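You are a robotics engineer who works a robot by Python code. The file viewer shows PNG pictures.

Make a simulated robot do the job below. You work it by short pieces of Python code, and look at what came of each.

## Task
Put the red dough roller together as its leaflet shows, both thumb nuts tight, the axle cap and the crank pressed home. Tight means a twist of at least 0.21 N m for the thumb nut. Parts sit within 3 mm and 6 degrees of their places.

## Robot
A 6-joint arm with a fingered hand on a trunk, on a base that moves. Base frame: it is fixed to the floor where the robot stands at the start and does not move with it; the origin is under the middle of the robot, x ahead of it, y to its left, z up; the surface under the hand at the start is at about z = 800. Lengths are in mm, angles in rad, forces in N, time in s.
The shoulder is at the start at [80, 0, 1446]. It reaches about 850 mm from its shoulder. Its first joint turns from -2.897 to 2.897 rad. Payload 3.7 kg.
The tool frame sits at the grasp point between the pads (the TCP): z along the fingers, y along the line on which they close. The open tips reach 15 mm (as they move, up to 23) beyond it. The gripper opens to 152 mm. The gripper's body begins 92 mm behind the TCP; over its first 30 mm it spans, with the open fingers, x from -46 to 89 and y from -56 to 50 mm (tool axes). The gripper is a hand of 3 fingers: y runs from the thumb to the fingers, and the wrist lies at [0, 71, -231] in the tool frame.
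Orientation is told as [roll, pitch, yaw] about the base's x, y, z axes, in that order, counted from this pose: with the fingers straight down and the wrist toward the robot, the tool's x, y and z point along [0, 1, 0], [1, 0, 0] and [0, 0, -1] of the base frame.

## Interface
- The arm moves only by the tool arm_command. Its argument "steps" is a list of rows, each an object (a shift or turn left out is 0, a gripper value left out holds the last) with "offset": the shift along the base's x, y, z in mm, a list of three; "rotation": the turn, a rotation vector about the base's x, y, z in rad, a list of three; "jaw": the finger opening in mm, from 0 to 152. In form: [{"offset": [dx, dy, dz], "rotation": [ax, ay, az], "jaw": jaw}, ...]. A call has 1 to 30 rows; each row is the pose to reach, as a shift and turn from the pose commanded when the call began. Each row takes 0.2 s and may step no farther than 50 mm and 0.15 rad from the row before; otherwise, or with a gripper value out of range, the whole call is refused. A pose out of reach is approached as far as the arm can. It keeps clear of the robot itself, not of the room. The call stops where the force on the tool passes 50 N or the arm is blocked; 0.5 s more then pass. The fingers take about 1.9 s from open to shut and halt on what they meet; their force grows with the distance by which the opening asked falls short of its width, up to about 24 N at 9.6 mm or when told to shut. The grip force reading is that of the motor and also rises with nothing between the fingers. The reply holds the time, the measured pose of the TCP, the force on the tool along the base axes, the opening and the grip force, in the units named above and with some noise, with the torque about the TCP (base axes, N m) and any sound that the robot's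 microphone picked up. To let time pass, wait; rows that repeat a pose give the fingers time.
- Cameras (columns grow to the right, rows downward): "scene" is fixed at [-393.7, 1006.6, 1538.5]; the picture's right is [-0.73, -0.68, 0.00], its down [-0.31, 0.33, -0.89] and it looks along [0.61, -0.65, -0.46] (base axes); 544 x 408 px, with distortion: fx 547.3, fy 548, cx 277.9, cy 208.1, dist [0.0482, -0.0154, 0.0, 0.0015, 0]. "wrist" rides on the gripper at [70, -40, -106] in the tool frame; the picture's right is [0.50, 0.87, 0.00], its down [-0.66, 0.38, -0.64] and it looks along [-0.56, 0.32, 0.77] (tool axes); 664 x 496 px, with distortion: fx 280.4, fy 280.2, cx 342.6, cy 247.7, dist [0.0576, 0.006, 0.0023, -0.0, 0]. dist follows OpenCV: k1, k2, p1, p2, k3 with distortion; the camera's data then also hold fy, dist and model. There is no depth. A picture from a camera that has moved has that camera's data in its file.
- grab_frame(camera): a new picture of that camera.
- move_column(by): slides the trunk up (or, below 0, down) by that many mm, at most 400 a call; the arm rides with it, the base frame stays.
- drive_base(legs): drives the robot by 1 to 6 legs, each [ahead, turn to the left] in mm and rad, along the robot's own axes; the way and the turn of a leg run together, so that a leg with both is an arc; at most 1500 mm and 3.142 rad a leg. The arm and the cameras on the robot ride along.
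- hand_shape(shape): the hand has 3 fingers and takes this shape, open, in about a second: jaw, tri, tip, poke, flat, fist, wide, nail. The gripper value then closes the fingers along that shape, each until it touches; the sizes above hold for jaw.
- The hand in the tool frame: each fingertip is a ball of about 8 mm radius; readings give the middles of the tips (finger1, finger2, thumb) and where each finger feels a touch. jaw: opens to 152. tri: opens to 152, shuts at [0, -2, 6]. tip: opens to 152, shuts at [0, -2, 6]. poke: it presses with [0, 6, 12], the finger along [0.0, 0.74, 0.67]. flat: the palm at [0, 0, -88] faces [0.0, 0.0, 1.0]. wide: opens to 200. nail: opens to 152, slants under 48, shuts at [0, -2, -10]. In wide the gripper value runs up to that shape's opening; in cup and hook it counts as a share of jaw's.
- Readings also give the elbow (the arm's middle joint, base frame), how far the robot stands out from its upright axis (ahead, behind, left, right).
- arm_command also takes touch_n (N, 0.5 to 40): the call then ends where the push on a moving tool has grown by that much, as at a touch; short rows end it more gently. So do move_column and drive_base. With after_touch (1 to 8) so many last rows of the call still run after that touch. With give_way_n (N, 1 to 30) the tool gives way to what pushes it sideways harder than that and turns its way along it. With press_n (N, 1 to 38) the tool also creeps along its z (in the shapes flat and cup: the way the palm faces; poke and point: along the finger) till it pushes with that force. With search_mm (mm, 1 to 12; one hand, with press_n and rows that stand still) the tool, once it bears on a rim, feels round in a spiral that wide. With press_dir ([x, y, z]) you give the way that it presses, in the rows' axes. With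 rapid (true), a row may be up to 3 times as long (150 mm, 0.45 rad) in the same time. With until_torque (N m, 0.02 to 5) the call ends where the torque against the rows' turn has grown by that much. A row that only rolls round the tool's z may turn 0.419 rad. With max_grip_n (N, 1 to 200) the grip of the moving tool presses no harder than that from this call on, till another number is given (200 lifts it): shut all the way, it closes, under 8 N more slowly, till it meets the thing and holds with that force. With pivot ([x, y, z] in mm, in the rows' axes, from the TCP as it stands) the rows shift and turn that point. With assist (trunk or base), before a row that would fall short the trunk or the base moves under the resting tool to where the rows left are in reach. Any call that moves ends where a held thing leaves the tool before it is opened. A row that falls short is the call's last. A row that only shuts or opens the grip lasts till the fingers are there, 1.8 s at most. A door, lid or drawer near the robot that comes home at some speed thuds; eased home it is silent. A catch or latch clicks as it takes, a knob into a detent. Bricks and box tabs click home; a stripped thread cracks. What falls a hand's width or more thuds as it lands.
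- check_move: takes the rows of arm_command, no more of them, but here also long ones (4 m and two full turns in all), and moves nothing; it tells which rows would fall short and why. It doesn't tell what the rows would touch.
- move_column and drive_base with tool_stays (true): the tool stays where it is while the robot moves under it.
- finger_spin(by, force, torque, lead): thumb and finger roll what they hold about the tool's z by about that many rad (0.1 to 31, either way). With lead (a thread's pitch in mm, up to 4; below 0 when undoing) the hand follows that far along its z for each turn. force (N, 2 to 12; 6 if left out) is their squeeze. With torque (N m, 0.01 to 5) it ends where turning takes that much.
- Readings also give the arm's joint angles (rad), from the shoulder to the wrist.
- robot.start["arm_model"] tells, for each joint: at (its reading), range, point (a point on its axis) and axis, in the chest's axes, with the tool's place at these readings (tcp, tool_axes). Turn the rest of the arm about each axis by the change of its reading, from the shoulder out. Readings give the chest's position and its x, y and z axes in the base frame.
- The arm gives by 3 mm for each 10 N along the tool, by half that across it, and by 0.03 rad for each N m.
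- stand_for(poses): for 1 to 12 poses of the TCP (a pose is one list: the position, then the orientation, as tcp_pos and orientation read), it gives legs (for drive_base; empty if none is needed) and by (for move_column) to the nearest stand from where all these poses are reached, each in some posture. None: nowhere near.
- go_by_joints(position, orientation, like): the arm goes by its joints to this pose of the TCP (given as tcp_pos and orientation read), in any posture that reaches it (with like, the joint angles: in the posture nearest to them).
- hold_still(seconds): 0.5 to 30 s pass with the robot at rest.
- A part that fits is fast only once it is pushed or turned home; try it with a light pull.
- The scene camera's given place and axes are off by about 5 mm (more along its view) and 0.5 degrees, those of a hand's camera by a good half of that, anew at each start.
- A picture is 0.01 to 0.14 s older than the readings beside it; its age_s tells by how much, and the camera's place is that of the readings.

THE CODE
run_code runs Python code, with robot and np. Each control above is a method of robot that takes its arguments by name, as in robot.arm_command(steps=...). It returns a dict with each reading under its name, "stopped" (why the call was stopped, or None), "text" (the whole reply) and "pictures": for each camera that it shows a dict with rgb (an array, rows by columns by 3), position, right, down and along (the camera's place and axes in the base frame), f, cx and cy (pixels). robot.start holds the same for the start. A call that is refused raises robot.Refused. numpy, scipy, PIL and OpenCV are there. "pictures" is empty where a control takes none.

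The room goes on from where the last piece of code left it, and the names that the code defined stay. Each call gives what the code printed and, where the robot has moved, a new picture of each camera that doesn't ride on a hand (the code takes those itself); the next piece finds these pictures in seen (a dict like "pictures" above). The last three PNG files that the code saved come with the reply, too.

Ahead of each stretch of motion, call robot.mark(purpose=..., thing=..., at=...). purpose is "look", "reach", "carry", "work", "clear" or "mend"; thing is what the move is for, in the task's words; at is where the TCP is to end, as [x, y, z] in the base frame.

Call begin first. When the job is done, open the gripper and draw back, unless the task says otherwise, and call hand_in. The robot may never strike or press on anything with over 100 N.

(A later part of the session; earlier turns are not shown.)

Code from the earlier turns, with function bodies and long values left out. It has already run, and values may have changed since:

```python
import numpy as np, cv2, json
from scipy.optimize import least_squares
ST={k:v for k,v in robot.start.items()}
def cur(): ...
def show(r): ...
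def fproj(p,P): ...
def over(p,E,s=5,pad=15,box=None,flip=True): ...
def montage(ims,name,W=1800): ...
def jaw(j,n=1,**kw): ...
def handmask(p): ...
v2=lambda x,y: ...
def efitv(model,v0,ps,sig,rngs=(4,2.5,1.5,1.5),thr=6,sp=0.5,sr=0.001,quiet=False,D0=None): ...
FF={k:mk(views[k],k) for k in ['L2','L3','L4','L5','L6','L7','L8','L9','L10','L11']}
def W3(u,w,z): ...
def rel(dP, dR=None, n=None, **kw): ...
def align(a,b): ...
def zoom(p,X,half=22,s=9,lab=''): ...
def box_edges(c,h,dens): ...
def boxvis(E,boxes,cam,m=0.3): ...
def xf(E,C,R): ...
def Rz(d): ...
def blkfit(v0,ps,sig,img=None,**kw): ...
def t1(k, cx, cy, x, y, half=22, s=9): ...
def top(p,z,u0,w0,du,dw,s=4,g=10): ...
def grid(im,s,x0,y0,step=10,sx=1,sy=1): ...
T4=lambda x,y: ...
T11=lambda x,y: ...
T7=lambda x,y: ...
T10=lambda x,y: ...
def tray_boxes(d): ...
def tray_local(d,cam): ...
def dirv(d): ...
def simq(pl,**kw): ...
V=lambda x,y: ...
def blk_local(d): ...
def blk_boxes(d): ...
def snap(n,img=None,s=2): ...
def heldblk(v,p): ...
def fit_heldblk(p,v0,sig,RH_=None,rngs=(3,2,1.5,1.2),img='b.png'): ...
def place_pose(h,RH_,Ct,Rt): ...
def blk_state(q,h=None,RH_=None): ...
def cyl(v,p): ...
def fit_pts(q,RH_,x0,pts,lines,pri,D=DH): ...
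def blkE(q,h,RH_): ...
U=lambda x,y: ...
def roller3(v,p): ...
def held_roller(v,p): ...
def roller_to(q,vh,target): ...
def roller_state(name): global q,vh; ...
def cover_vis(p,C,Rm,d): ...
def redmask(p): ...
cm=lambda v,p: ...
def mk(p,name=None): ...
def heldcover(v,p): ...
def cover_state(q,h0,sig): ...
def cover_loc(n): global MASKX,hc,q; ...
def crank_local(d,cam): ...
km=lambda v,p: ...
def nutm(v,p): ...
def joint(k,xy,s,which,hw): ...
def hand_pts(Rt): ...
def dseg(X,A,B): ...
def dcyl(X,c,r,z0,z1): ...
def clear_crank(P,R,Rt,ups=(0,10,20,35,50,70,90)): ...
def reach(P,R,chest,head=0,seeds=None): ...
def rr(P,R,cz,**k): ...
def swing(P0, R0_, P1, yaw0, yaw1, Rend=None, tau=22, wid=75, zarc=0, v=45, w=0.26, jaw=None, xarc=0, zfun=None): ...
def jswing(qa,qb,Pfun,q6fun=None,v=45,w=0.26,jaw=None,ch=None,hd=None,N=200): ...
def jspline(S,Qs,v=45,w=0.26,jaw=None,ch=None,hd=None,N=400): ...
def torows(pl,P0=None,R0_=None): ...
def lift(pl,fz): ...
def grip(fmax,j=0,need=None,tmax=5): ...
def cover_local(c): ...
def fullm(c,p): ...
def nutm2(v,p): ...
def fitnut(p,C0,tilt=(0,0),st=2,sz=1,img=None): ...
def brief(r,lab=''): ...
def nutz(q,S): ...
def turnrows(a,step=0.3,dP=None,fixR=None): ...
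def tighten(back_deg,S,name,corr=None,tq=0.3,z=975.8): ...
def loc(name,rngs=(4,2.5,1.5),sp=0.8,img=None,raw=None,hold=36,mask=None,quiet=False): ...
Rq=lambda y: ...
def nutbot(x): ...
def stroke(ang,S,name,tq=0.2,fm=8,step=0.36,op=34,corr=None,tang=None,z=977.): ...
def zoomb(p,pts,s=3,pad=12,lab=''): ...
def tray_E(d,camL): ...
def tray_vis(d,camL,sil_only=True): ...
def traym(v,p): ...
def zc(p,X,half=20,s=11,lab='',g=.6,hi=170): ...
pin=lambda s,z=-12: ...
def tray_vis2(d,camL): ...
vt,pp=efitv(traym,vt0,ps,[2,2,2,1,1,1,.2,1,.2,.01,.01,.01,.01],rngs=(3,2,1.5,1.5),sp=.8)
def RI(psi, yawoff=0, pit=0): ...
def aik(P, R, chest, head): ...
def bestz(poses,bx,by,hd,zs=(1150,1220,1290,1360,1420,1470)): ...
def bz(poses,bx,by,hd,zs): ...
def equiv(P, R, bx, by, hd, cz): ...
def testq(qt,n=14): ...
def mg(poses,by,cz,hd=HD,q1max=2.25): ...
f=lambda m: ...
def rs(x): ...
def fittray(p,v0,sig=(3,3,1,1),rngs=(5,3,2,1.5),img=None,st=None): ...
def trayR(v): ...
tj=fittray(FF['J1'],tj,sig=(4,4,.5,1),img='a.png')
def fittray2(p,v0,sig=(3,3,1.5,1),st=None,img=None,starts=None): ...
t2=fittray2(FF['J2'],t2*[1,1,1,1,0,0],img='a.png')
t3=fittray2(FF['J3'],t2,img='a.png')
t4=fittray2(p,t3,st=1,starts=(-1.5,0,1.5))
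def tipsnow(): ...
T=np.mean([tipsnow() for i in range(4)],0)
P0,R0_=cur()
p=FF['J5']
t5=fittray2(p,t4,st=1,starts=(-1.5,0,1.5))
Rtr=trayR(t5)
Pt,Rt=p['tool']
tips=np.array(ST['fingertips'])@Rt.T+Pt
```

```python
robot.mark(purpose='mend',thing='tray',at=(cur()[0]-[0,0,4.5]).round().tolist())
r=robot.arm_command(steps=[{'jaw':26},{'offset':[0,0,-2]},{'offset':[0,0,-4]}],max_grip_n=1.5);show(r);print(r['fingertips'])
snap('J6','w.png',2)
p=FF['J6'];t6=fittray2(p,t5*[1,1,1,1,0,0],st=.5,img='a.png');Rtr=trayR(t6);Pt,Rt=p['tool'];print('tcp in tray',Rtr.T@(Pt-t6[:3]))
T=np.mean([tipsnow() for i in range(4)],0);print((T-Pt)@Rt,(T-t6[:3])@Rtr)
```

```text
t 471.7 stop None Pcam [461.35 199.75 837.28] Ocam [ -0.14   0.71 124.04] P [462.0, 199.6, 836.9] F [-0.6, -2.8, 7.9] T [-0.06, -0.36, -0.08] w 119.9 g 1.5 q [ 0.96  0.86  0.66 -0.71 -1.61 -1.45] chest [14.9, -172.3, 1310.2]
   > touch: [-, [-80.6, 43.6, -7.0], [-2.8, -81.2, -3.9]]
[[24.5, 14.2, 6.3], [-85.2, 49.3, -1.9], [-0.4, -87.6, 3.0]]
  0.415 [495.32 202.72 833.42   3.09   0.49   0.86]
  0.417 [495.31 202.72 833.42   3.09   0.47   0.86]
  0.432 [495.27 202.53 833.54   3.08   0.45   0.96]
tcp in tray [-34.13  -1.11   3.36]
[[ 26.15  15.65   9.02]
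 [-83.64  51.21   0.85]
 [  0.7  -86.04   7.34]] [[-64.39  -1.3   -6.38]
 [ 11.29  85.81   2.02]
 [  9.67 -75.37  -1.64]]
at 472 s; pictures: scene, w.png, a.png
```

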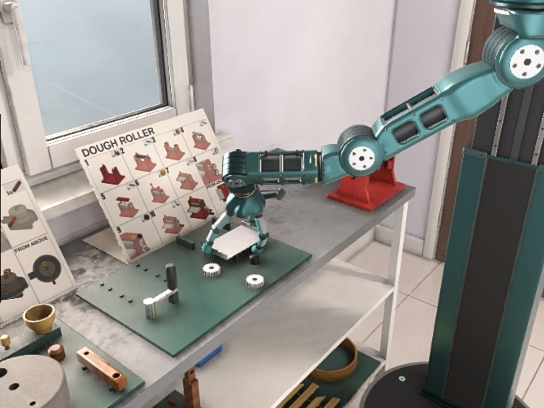

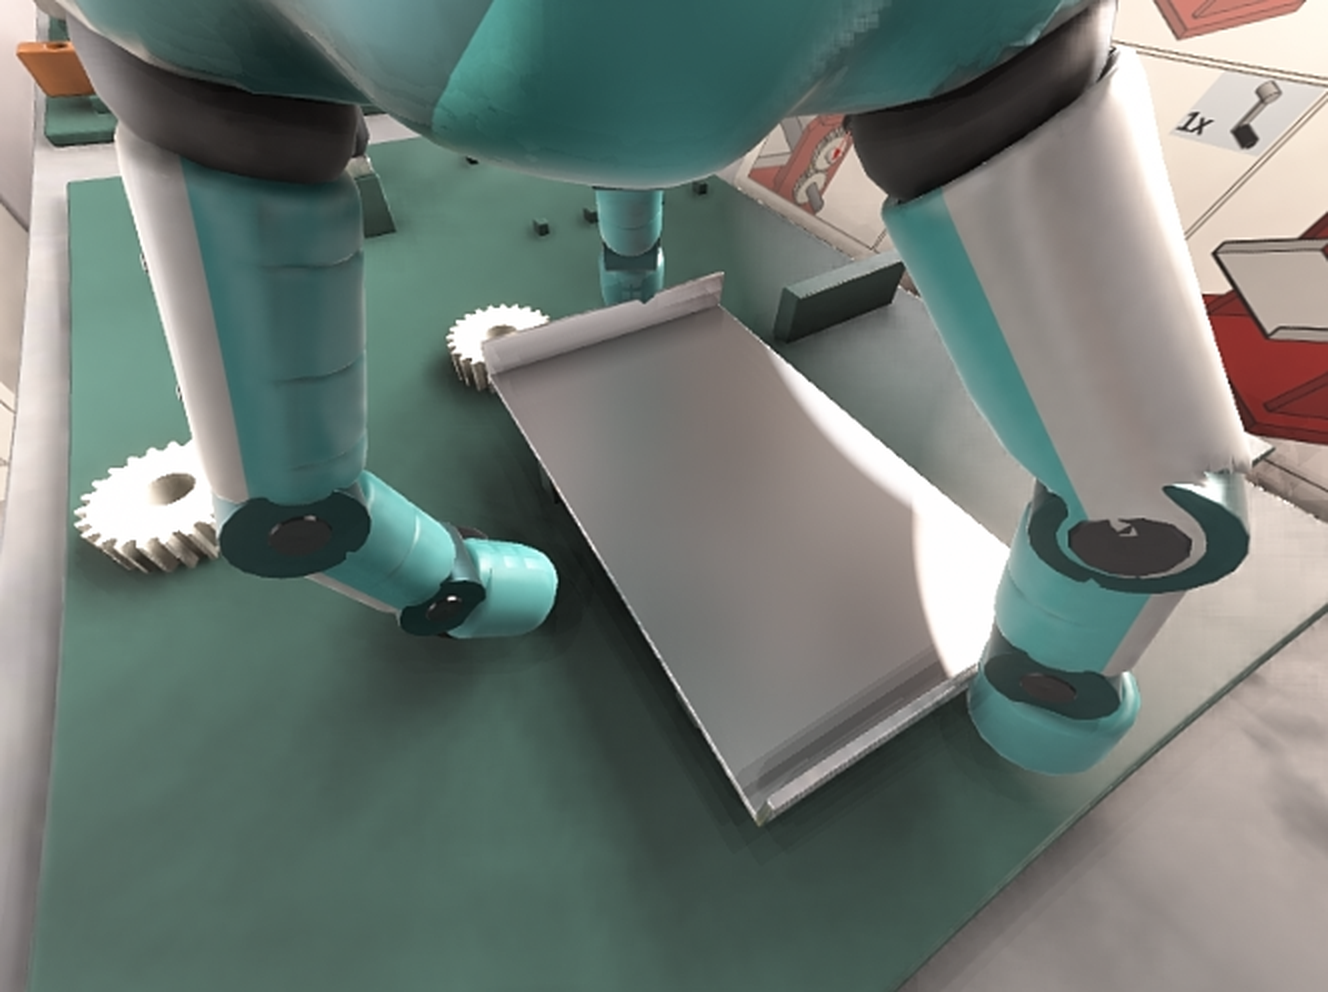

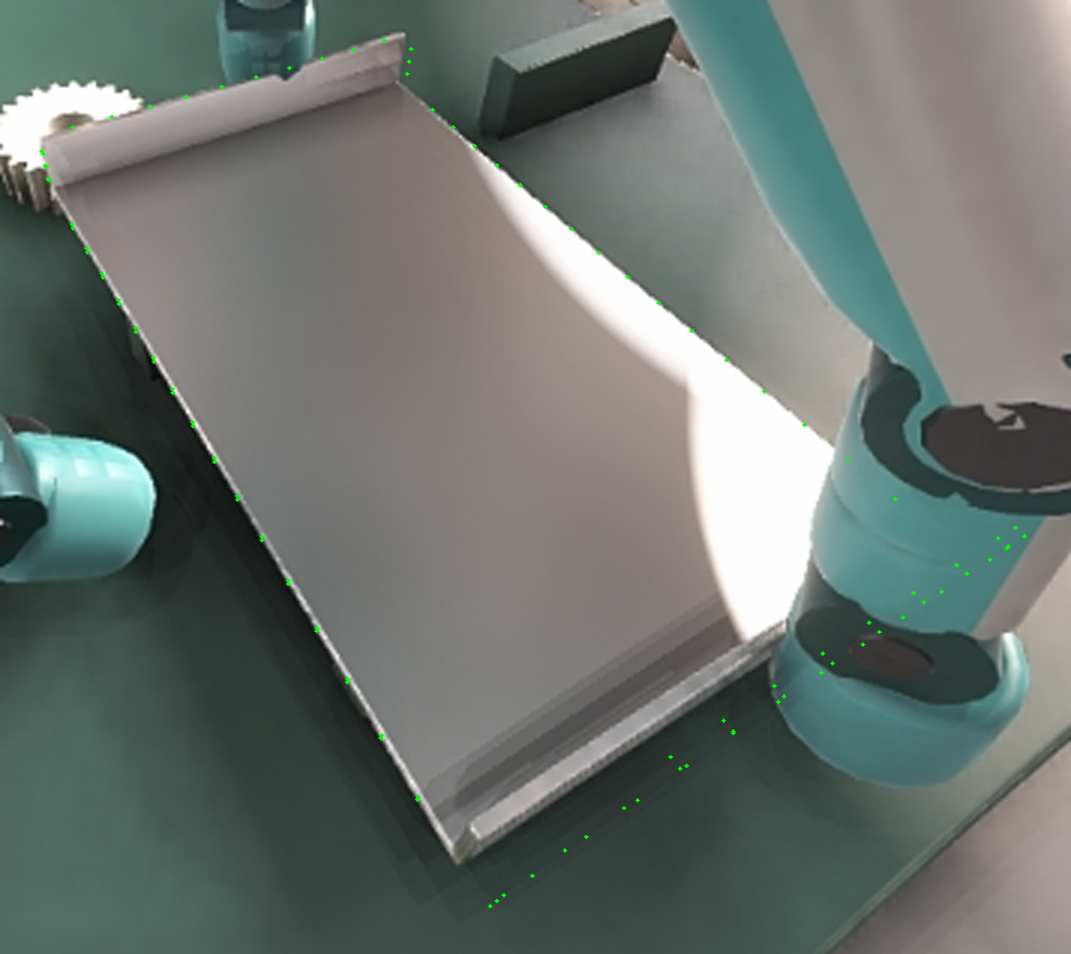

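```python
def traypts(p,v0,pts,st=2,free=False):
    a,b,t,h,tw=vt[4:9]
    def rs(x):
        R=trayR(x);D=dict(a=a,b=b,t=t,h=h,tw=tw)
        return np.r_[np.concatenate([(fproj(p,x[:3]+R@np.array(eval(k,{},D)))[0]-v2(*xy))/.5 for k,xy in pts.items()]),(x-v0)/[10,10,3,5,st,st]]
    s=least_squares(rs,v0);print('pts',s.x,np.abs(s.fun[:-6]).max()*.5);return s.x
t6=traypts(FF['J6'],t3,{'-a,b,h':(484,345),'a,b,h':(723,272),'-a,-b,-t':(759,825),'-a,-b,h':(772,813),'a,b-tw,0':(721,305),'-a,b-tw,0':(494,374)})
t6=fittray2(FF['J6'],t6,st=1,img='a.png',starts=(-1,0,1));Rtr=trayR(t6);Pt,Rt=FF['J6']['tool'];print('tcp in tray',Rtr.T@(Pt-t6[:3]))
tips=np.array(ST['fingertips'])@Rt.T+Pt;print((tips-t6[:3])@Rtr)
montage([zoom(FF['J6'],t6[:3]+Rtr@X,22,10) for X in ([-45,-73,5],[-45,73,5],[45,73,5])],'b.png')
```

```text
pts [497.55 208.51 827.46   2.99   2.3   -0.27] 1.5808631573414118
  0.359 [496.02 207.62 831.08   2.92   0.06  -0.9 ]
  0.408 [496.18 208.03 830.61   3.12   0.59  -1.17]
  0.453 [496.35 208.34 830.06   3.28   1.16  -1.41]
tcp in tray [-34.92  -6.09   6.76]
[[-63.28  -6.66   0.67]
 [ 12.54  80.17   7.41]
 [ 10.68 -80.9    4.21]]
at 472 s; pictures: a.png, b.png
```

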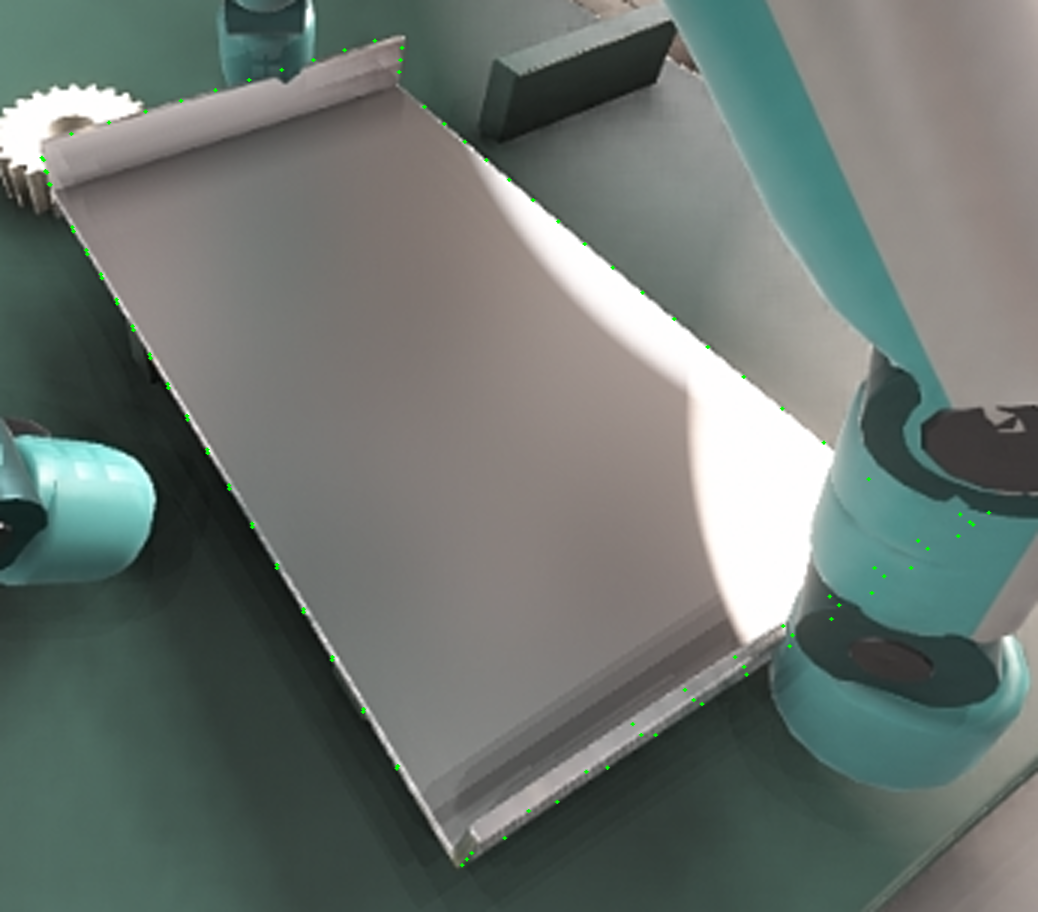

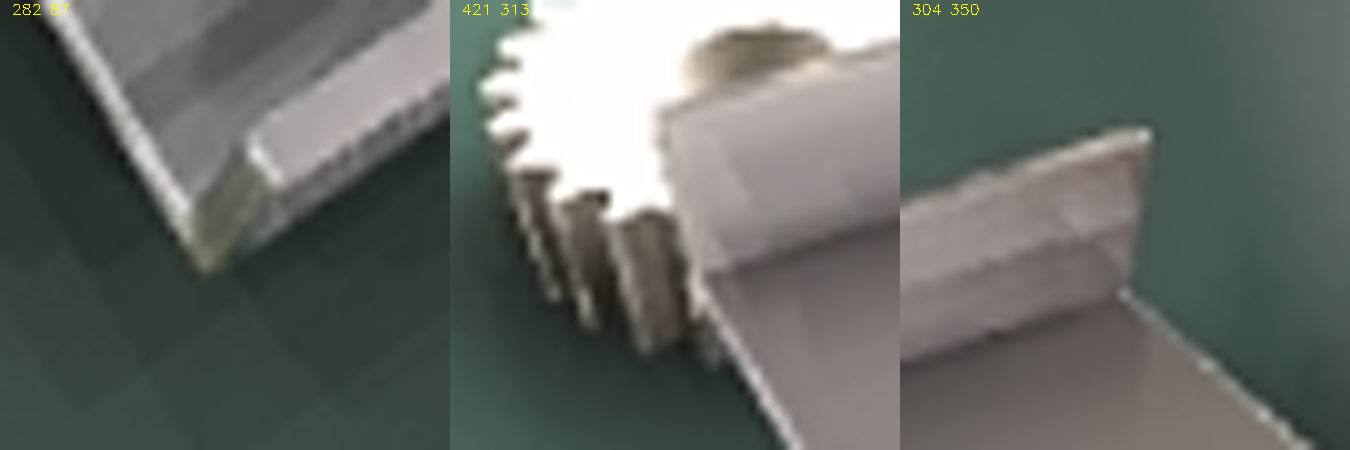

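```python
piv=Rt@np.array([-41.7,-18.8,-5.5]);ax=-Rtr[:,1]*np.radians(3.5)
rows=[{'offset':[0,0.3*f,2.1*f],'rotation':(ax*f).tolist()} for f in (.5,1,1)]
r=robot.arm_command(steps=rows,pivot=piv.tolist());show(r);print(r['fingertips'])
snap('J7','w.png',2)
ps=[]
for k,v in [('J1',tj),('J2',t2),('J3',t3)]:
    p=dict(FF[k]);p['mask']=cv2.dilate(handmask(p),np.ones((3,3),np.uint8));ps.append(p)
for k in ['E1','E2','F8','B2','C1']:
    p=dict(FF[k]);p['mask']=cv2.dilate(handmask(p),np.ones((3,3),np.uint8));ps.append(p)
vt1=vt.copy();vt1[4:9]=[45,73.3,2,12,2.2]
for p in ps: p['tv']=tray_vis2(vt1[4:],Rz(vt1[3]).T@(p['position']-vt1[:3]))
vt1,pp=efitv(traym,vt1,ps,[2,2,2,1,1,1,.1,1,.1,.01,.01,.01,.01],rngs=(2.5,1.5,1.2,1.2),sp=1)
montage([over(q,traym(vt1,q),s=2.6) for q in pp[1:3]],'a.png')
```

```text
t 472.5 stop None Pcam [461.3  200.63 836.25] Ocam [ -3.08   2.19 123.86] P [460.3, 198.7, 836.3] F [1.9, -3.1, 5.0] T [-0.19, -0.14, -0.09] w 120.5 g 1.4 q [ 0.94  0.79  0.78 -0.74 -1.62 -1.44] chest [17.1, -173.7, 1309.7]
   > touch: [-, [-81.6, 42.9, -5.8], [-2.9, -80.5, -5.0]]
[[24.8, 15.0, 6.5], [-85.2, 49.3, -1.9], [-0.4, -87.6, 3.0]]
fit [496.68 203.34 833.07   4.57  44.8   73.1    1.83  11.77   1.92  37.8   68.65  23.     3.  ] 
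  sd [0.36 0.38 0.47 0.03 0.1  0.16 0.08 0.11 0.04 0.01 0.01 0.01 0.01] n 450 med px 0.13 inl 0.91 
  views [[0.6, 0.2, -0.2], [-0.4, -0.5, -0.6], [-0.0, 0.5, 1.2], [0.0, -1.0, -0.7], [2.1, -0.5, 0.2], [-2.0, 0.8, -0.1], [-0.3, 0.3, 0.3], [0.0, 0.3, -0.2]]
at 473 s; pictures: scene, w.png, a.png
```

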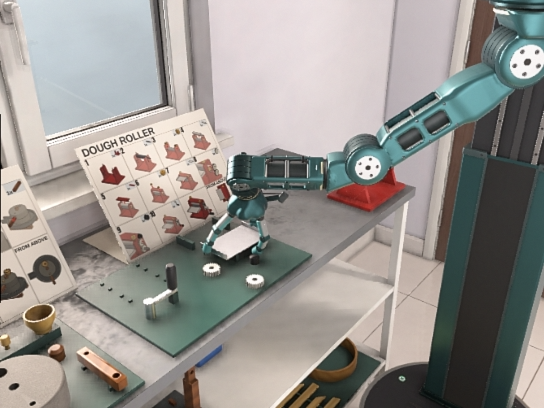

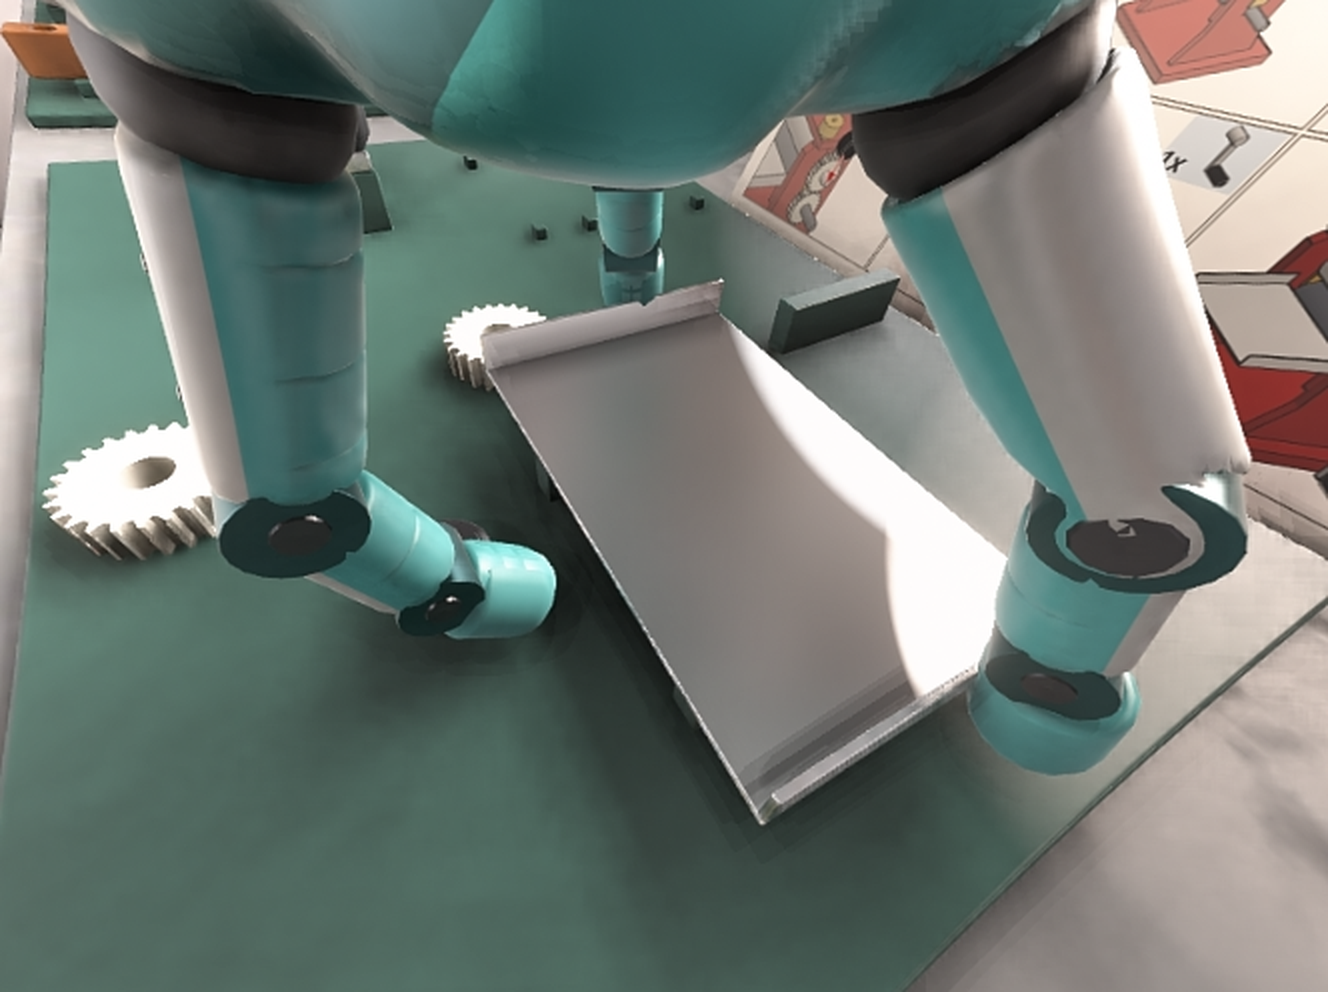

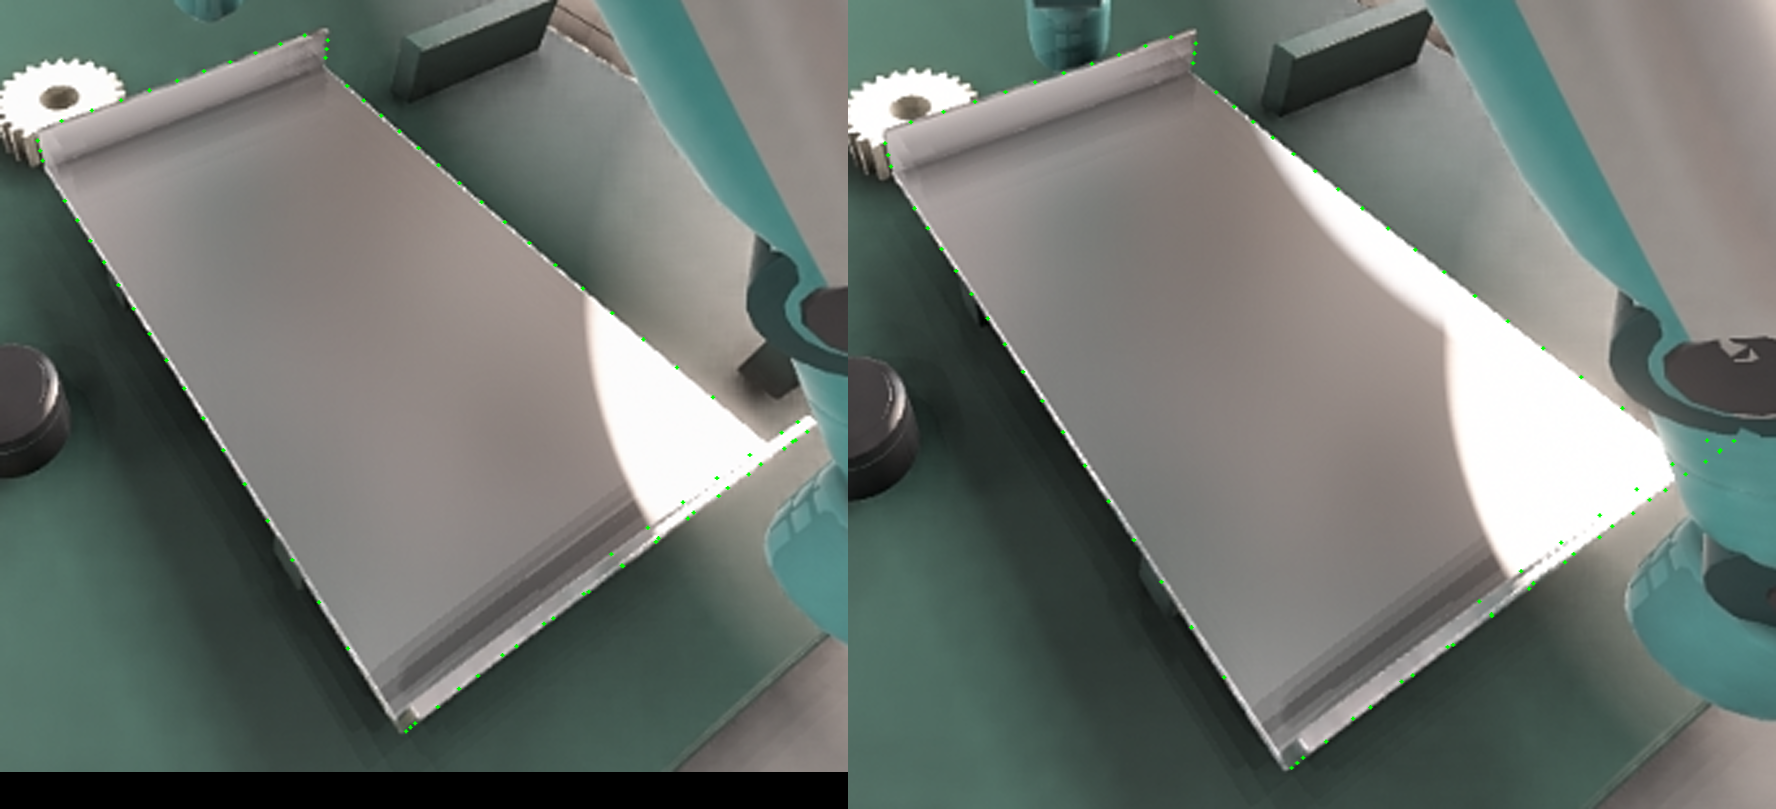

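```python
vt=vt1.copy()
def traynow(name,v0,st=1.5,img=None,starts=(-1.5,0,1.5)):
    p=FF[name];v=fittray2(p,v0,st=st,img=img,starts=starts);R=trayR(v);Pt,Rt=p['tool'];print('tcp in tray',R.T@(Pt-v[:3]))
    tips=np.array(ST['fingertips'])@Rt.T+Pt;print('tips in tray',((tips-v[:3])@R).round(1).tolist());return v
t7=traynow('J7',t6*[1,1,0,1,0,0]+[0,0,832.5,0,0,0],img='a.png')
```

```text
0.284 [495.84 207.76 832.8    2.99   0.31  -0.47]
  0.284 [495.83 207.77 832.81   2.99   0.31  -0.47]
  0.293 [496.   208.85 832.34   2.91   0.19  -0.85]
tcp in tray [-34.84  -5.3    3.76]
tips in tray [[-63.4, -5.3, -4.4], [12.7, 80.8, 7.5], [10.6, -80.2, 4.2]]
at 473 s; pictures: a.png
```

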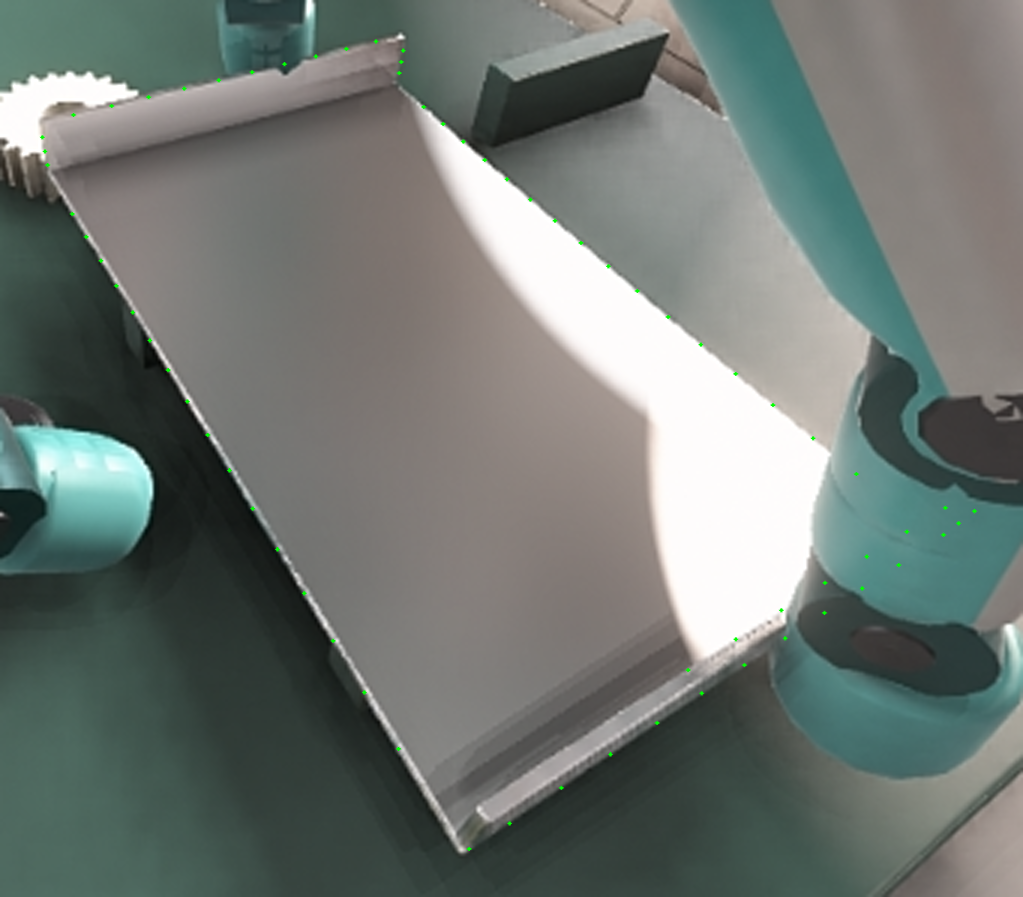

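```python
robot.mark(purpose='reach',thing='tray',at=cur()[0].round().tolist())
r=jaw(11,n=2,max_grip_n=15)
snap('J8','w.png',2);t8=traynow('J8',t7)
```

```text
t 473.6 stop None Pcam [461.66 199.7  836.27] Ocam [ -2.95   2.22 123.92] P [461.2, 198.8, 836.3] F [1.9, -2.9, 5.9] T [-0.1, -0.19, -0.1] w 114.9 g 15.0 q [ 0.94  0.8   0.78 -0.74 -1.62 -1.44] chest [17.0, -173.8, 1309.7]
   > mean force: [1.6, -3.36, 5.28]
   > touch: [[8.9, 5.0, 3.9], [-79.5, 44.0, -5.0], [-1.6, -80.6, -3.9]]
tips [[14.2, 7.7, 0.5], [-83.9, 47.7, -1.0], [-0.4, -87.6, 3.0]]
  0.325 [495.69 206.69 832.79   2.96   0.11   0.05]
  0.338 [495.89 207.68 832.24   2.84   0.07  -0.31]
  0.339 [495.89 207.68 832.24   2.85   0.07  -0.3 ]
tcp in tray [-34.34  -5.21   3.45]
tips in tray [[-50.4, -5.9, 1.9], [12.8, 78.9, 6.8], [11.2, -80.1, 4.1]]
at 474 s; pictures: scene, w.png
```

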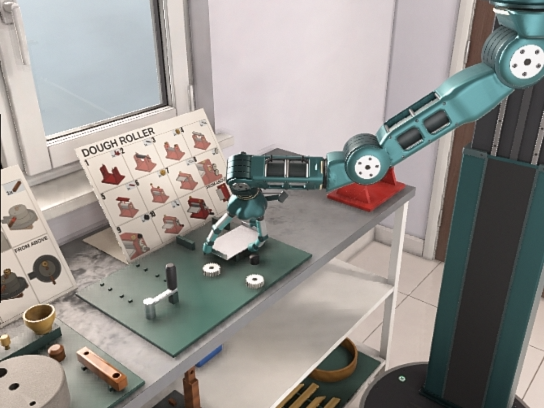

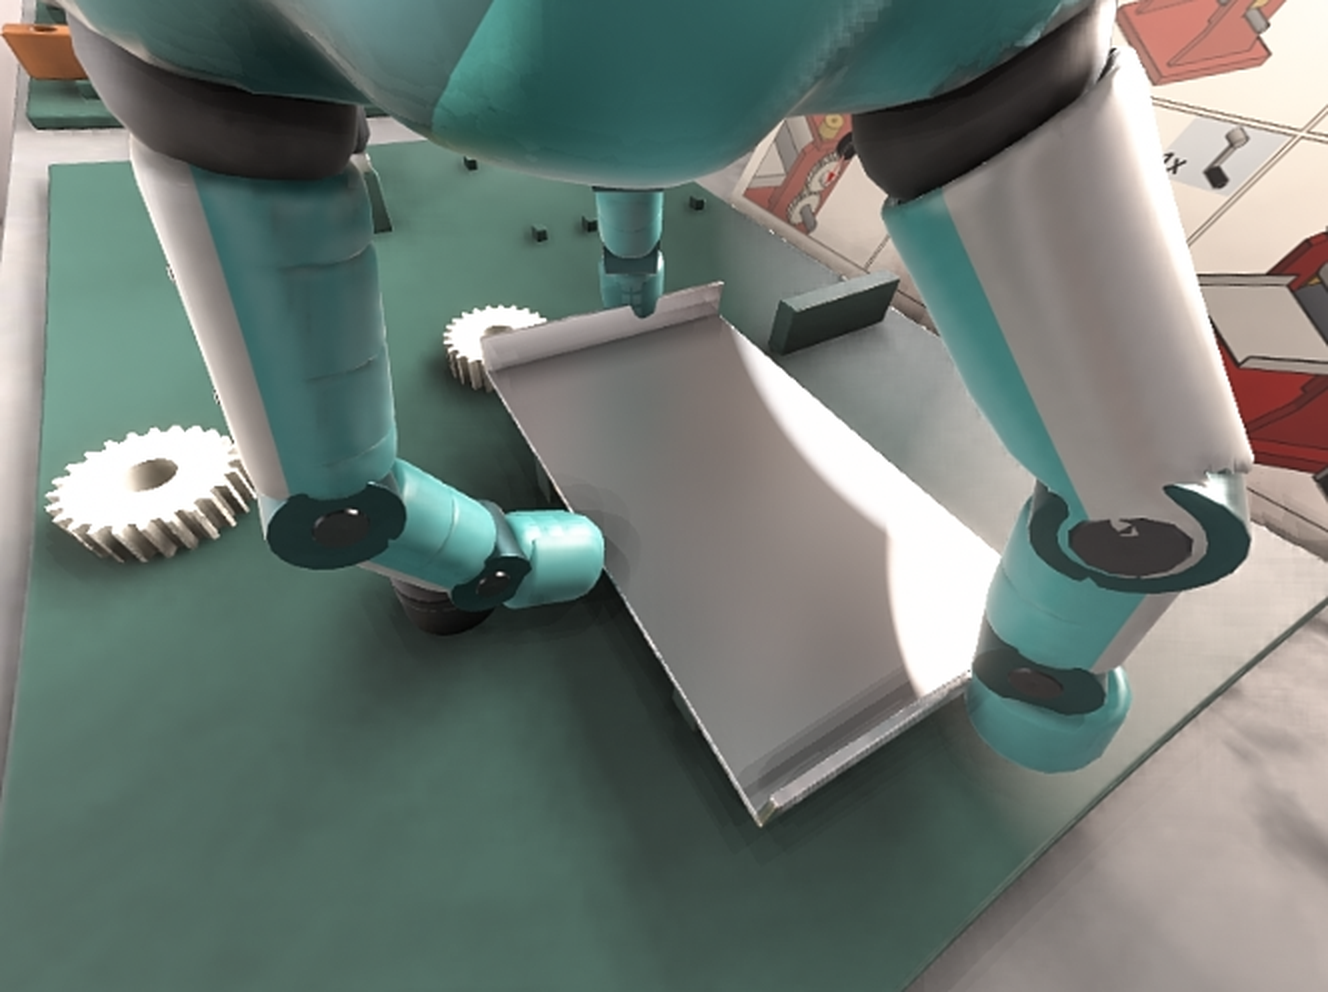

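```python
Pt,Rt=FF['J8']['tool'];piv=Rt@np.array([-40.5,-18.3,-4.5]);ax=-Rtr[:,1]*np.radians(4.2)
robot.mark(purpose='mend',thing='tray',at=(Pt-[0,0,2]).round().tolist())
rows=[{'jaw':18}]+[{'offset':[0,0.5*f,1.2*f],'rotation':(ax*f).tolist()} for f in (.5,1)];rows+=[dict(rows[-1],jaw=10)]*2
r=robot.arm_command(steps=rows,pivot=piv.tolist());show(r);print(r['fingertips'])
snap('J9','w.png',2);t9=traynow('J9',t8)
```

```text
t 476.5 stop None Pcam [461.96 201.4  834.22] Ocam [ -6.53   4.12 124.03] P [461.0, 201.1, 832.8] F [0.9, -1.6, 2.2] T [-0.07, 0.03, 0.0] w 114.7 g 14.4 q [ 0.92  0.74  0.88 -0.78 -1.62 -1.42] chest [16.8, -171.6, 1310.1]
   > mean force: [0.74, -1.35, 3.19]
   > touch: [[10.1, 5.0, 2.7], [-79.6, 42.7, -4.6], [-2.4, -82.3, -3.5]]
[[15.7, 9.1, 2.3], [-82.2, 47.7, -1.5], [0.4, -87.7, 2.2]]
  0.355 [495.35 208.05 833.58   3.47   0.28   0.04]
  0.390 [495.26 207.05 833.9    3.64   0.49   0.3 ]
  0.400 [494.97 206.24 834.39   3.54   0.42   0.57]
tcp in tray [-33.74  -4.61   0.63]
tips in tray [[-51.4, -4.9, -4.1], [11.9, 78.5, 7.6], [10.7, -80.1, 5.1]]
at 476 s; pictures: scene, w.png
```

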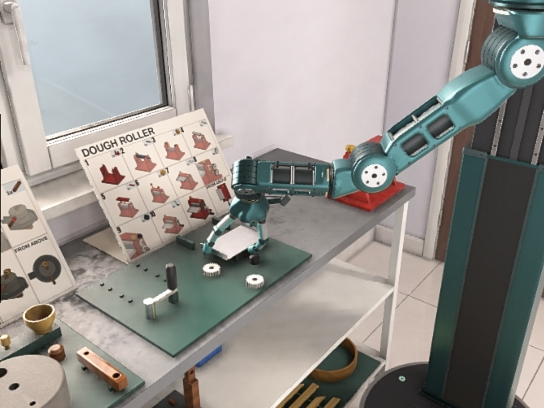

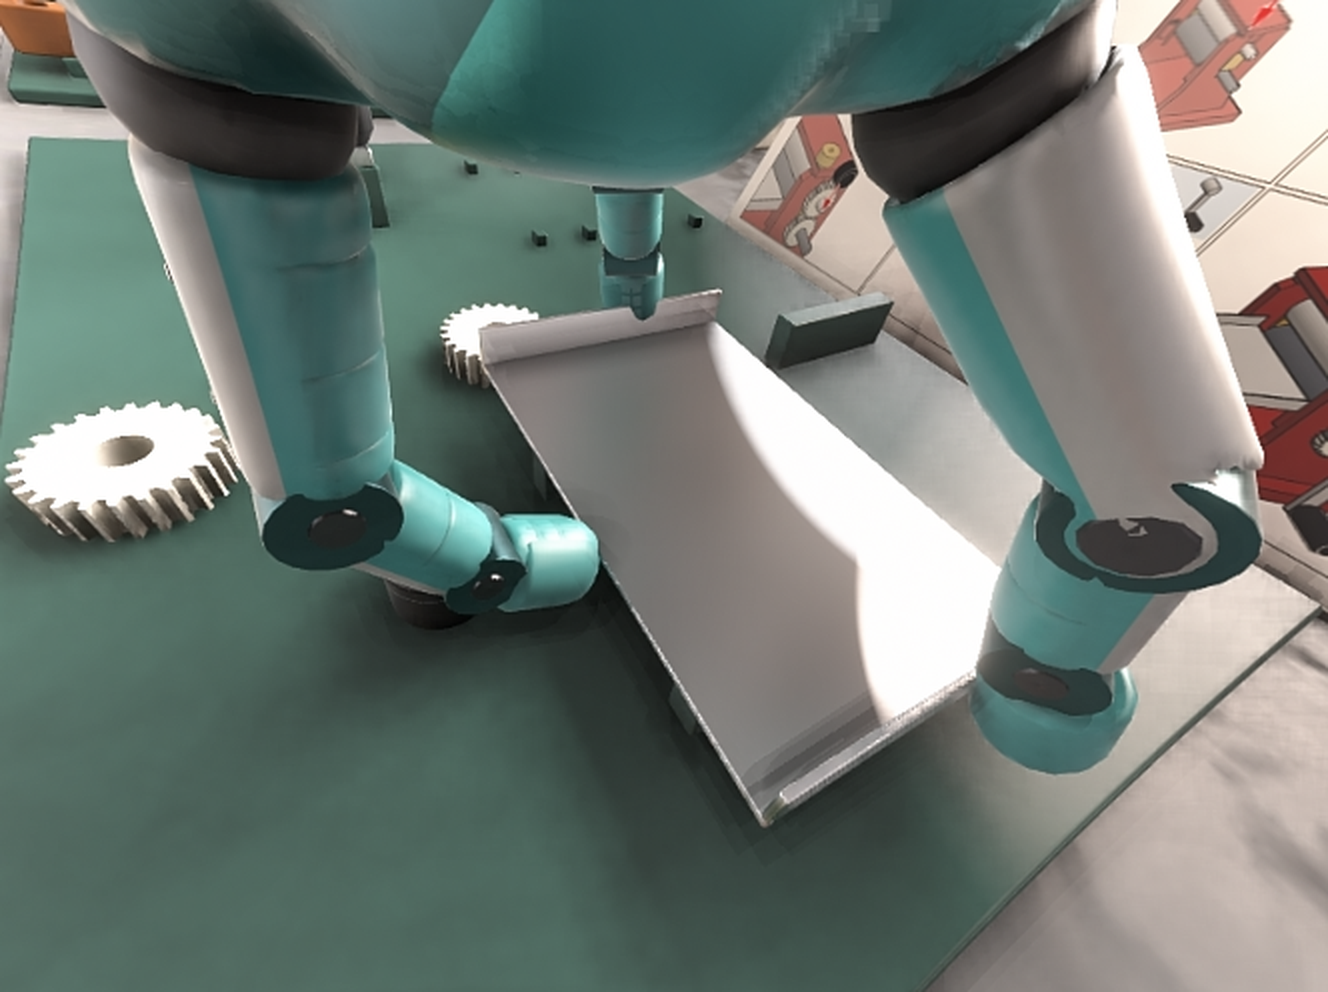

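```python
robot.mark(purpose='carry',thing='tray',at=W3(-104.6,-4.6,897).round().tolist())
r=rel([0,0,13],n=3)
r=robot.hold_still(seconds=0.5);show(r);print(r['fingertips'])
snap('J10','w.png',2)
Pt,Rt=FF['J10']['tool'];t10=traynow('J10',t9+np.r_[Pt-FF['J9']['tool'][0],0,0,0],img='a.png',st=2)
```

```text
t 477.6 stop None Pcam [462.06 203.07 843.6 ] Ocam [ -6.46   3.98 124.07] P [461.3, 202.6, 842.7] F [0.2, -0.3, -2.4] T [0.01, 0.07, -0.04] w 112.8 g 15.2 q [ 0.92  0.74  0.92 -0.78 -1.65 -1.45] chest [16.5, -170.6, 1310.0]
   > touch: [[10.0, 2.9, 9.3], [-80.0, 43.6, -2.9], [-1.9, -82.0, -4.1]]
t 478.1 stop None Pcam [462.01 202.95 843.71] Ocam [ -6.47   3.99 124.06] P [461.3, 202.6, 842.8] F [0.5, 0.1, -2.7] T [-0.02, 0.06, 0.04] w 112.6 g 15.2 q [ 0.92  0.74  0.92 -0.78 -1.65 -1.45] chest [16.4, -170.6, 1310.0]
   > mean force: [-0.13, 0.45, -2.27]
   > touch: [[9.6, 2.3, 8.7], [-80.2, 43.1, -4.0], [-1.5, -82.4, -4.6]]
[[10.9, 6.5, -0.3], [-82.8, 47.4, 0.2], [0.4, -87.7, 2.2]]
  0.467 [496.38 210.07 841.53   2.99  -1.37  -5.79]
  0.474 [497.62 210.39 839.17   3.97   1.61  -7.42]
  0.508 [494.93 209.19 842.57   3.56   0.3   -1.01]
tcp in tray [-34.31  -5.41   5.54]
tips in tray [[-47.0, -5.5, 5.4], [11.9, 78.0, 8.7], [10.9, -80.6, 3.0]]
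at 478 s; pictures: scene, w.png, a.png
```

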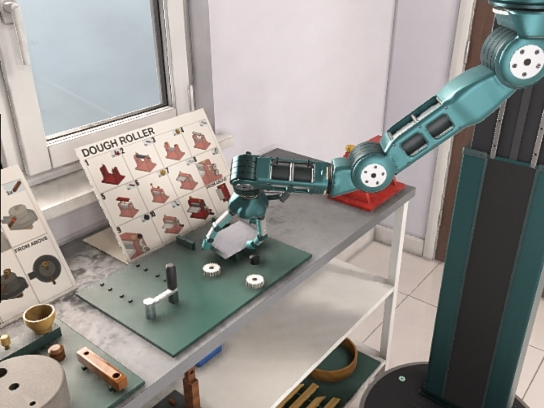

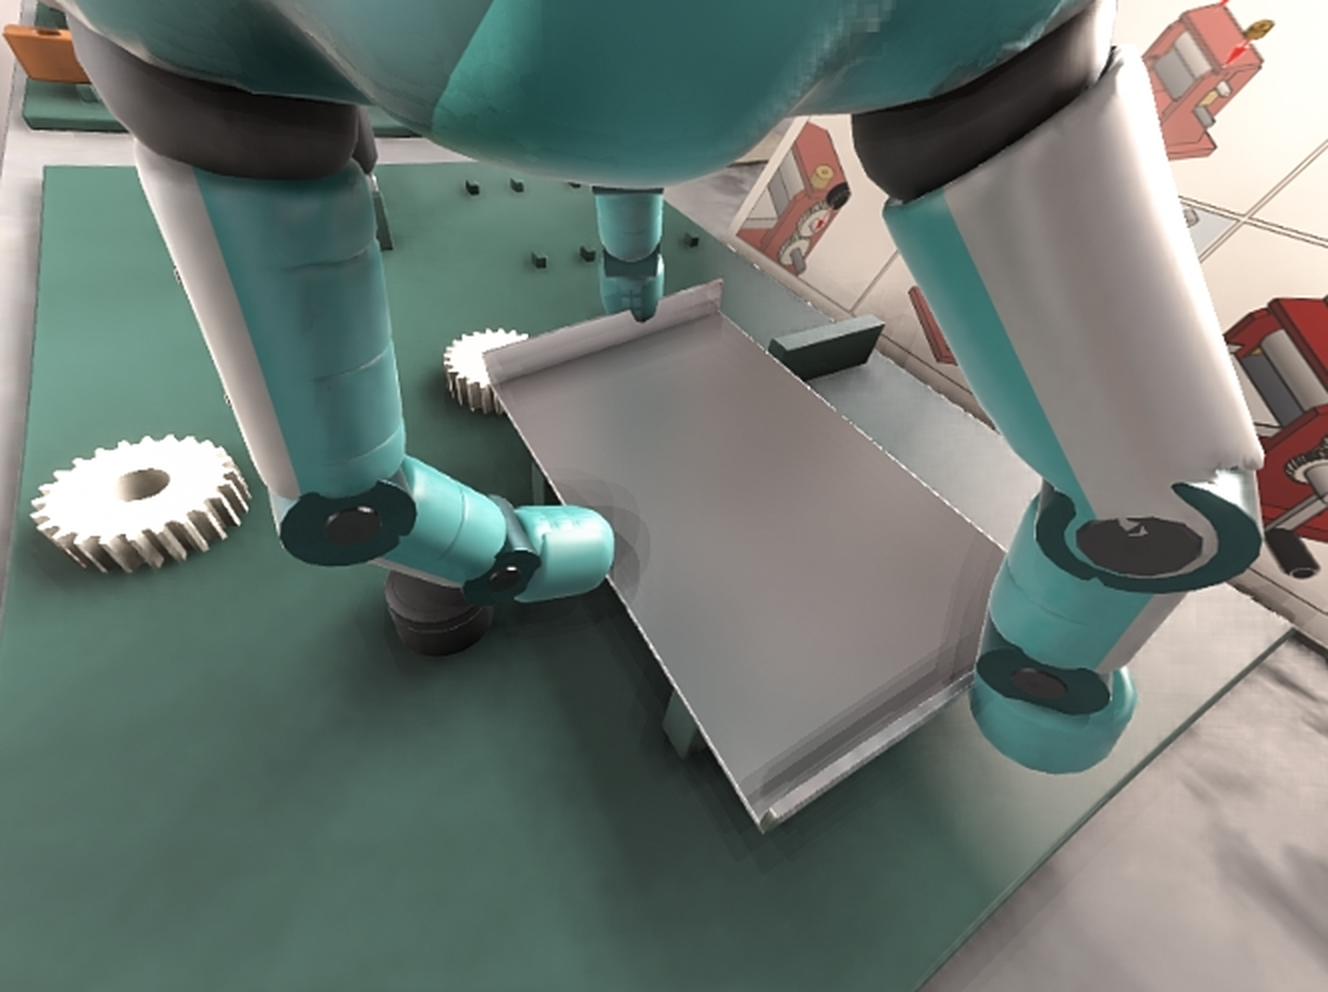

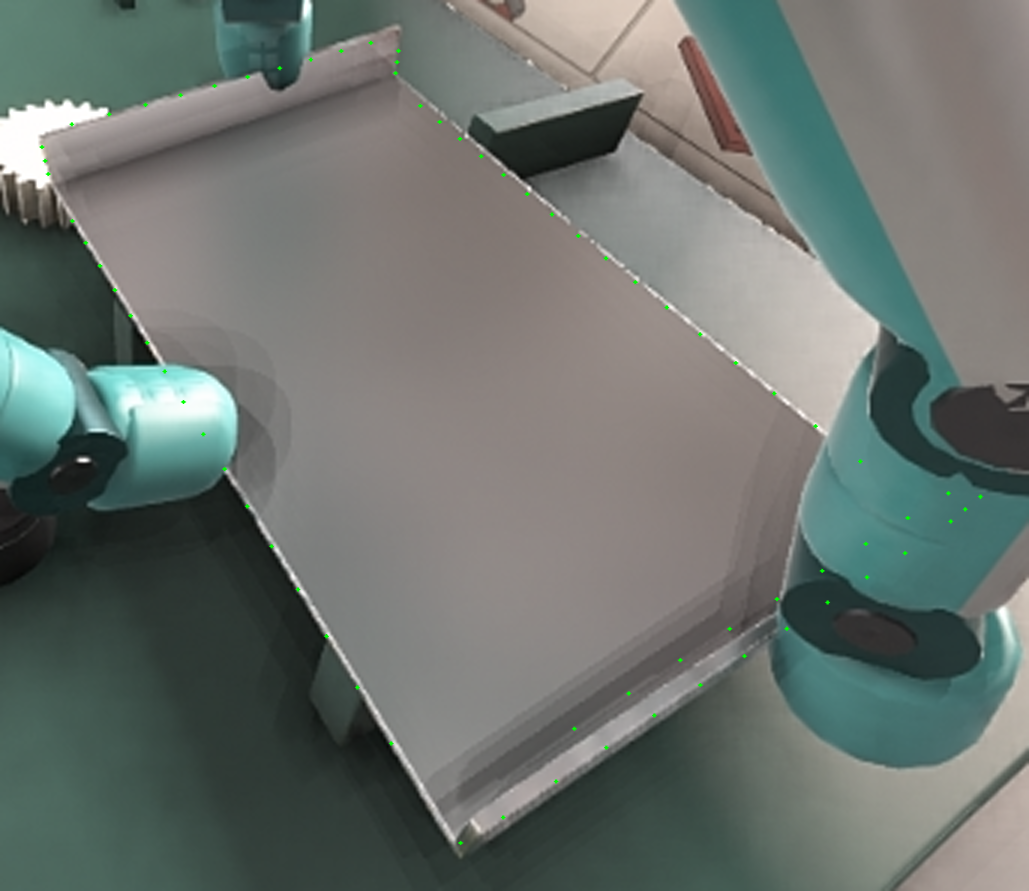

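```python
v=traypts(FF['J10'],t10,{'-a,b,h':(484,353),'a,b,h':(722,279),'-a,-b,-t':(763,832),'-a,-b,h':(775,820),'a,b-tw,0':(720,311),'-a,b-tw,0':(495,385)},st=6)
t10=traynow('J10',v,img='a.png',st=3,starts=(-3,-1.5,0,1.5,3));R=trayR(t10)
print([(t10[:3]+R@[u,w,-1.9]).round(1).tolist() for u,w in((-44.8,-40),(-44.8,40),(44.8,0))])
```

```text
pts [498.29 210.4  838.55   3.72   1.93  -7.66] 0.576837268247516
  0.440 [497.19 209.68 840.56   3.72   0.83  -7.83]
  0.442 [497.14 209.67 840.58   3.72   0.72  -7.64]
  0.442 [497.32 210.52 840.07   3.55   0.24  -7.84]
tcp in tray [-34.78  -4.35   8.02]
tips in tray [[-47.5, -4.3, 8.4], [12.3, 78.6, 6.2], [9.6, -80.0, 6.9]]
[[455.8, 167.0, 832.0], [450.5, 246.8, 833.2], [541.7, 212.6, 844.8]]
at 478 s; pictures: a.png
```

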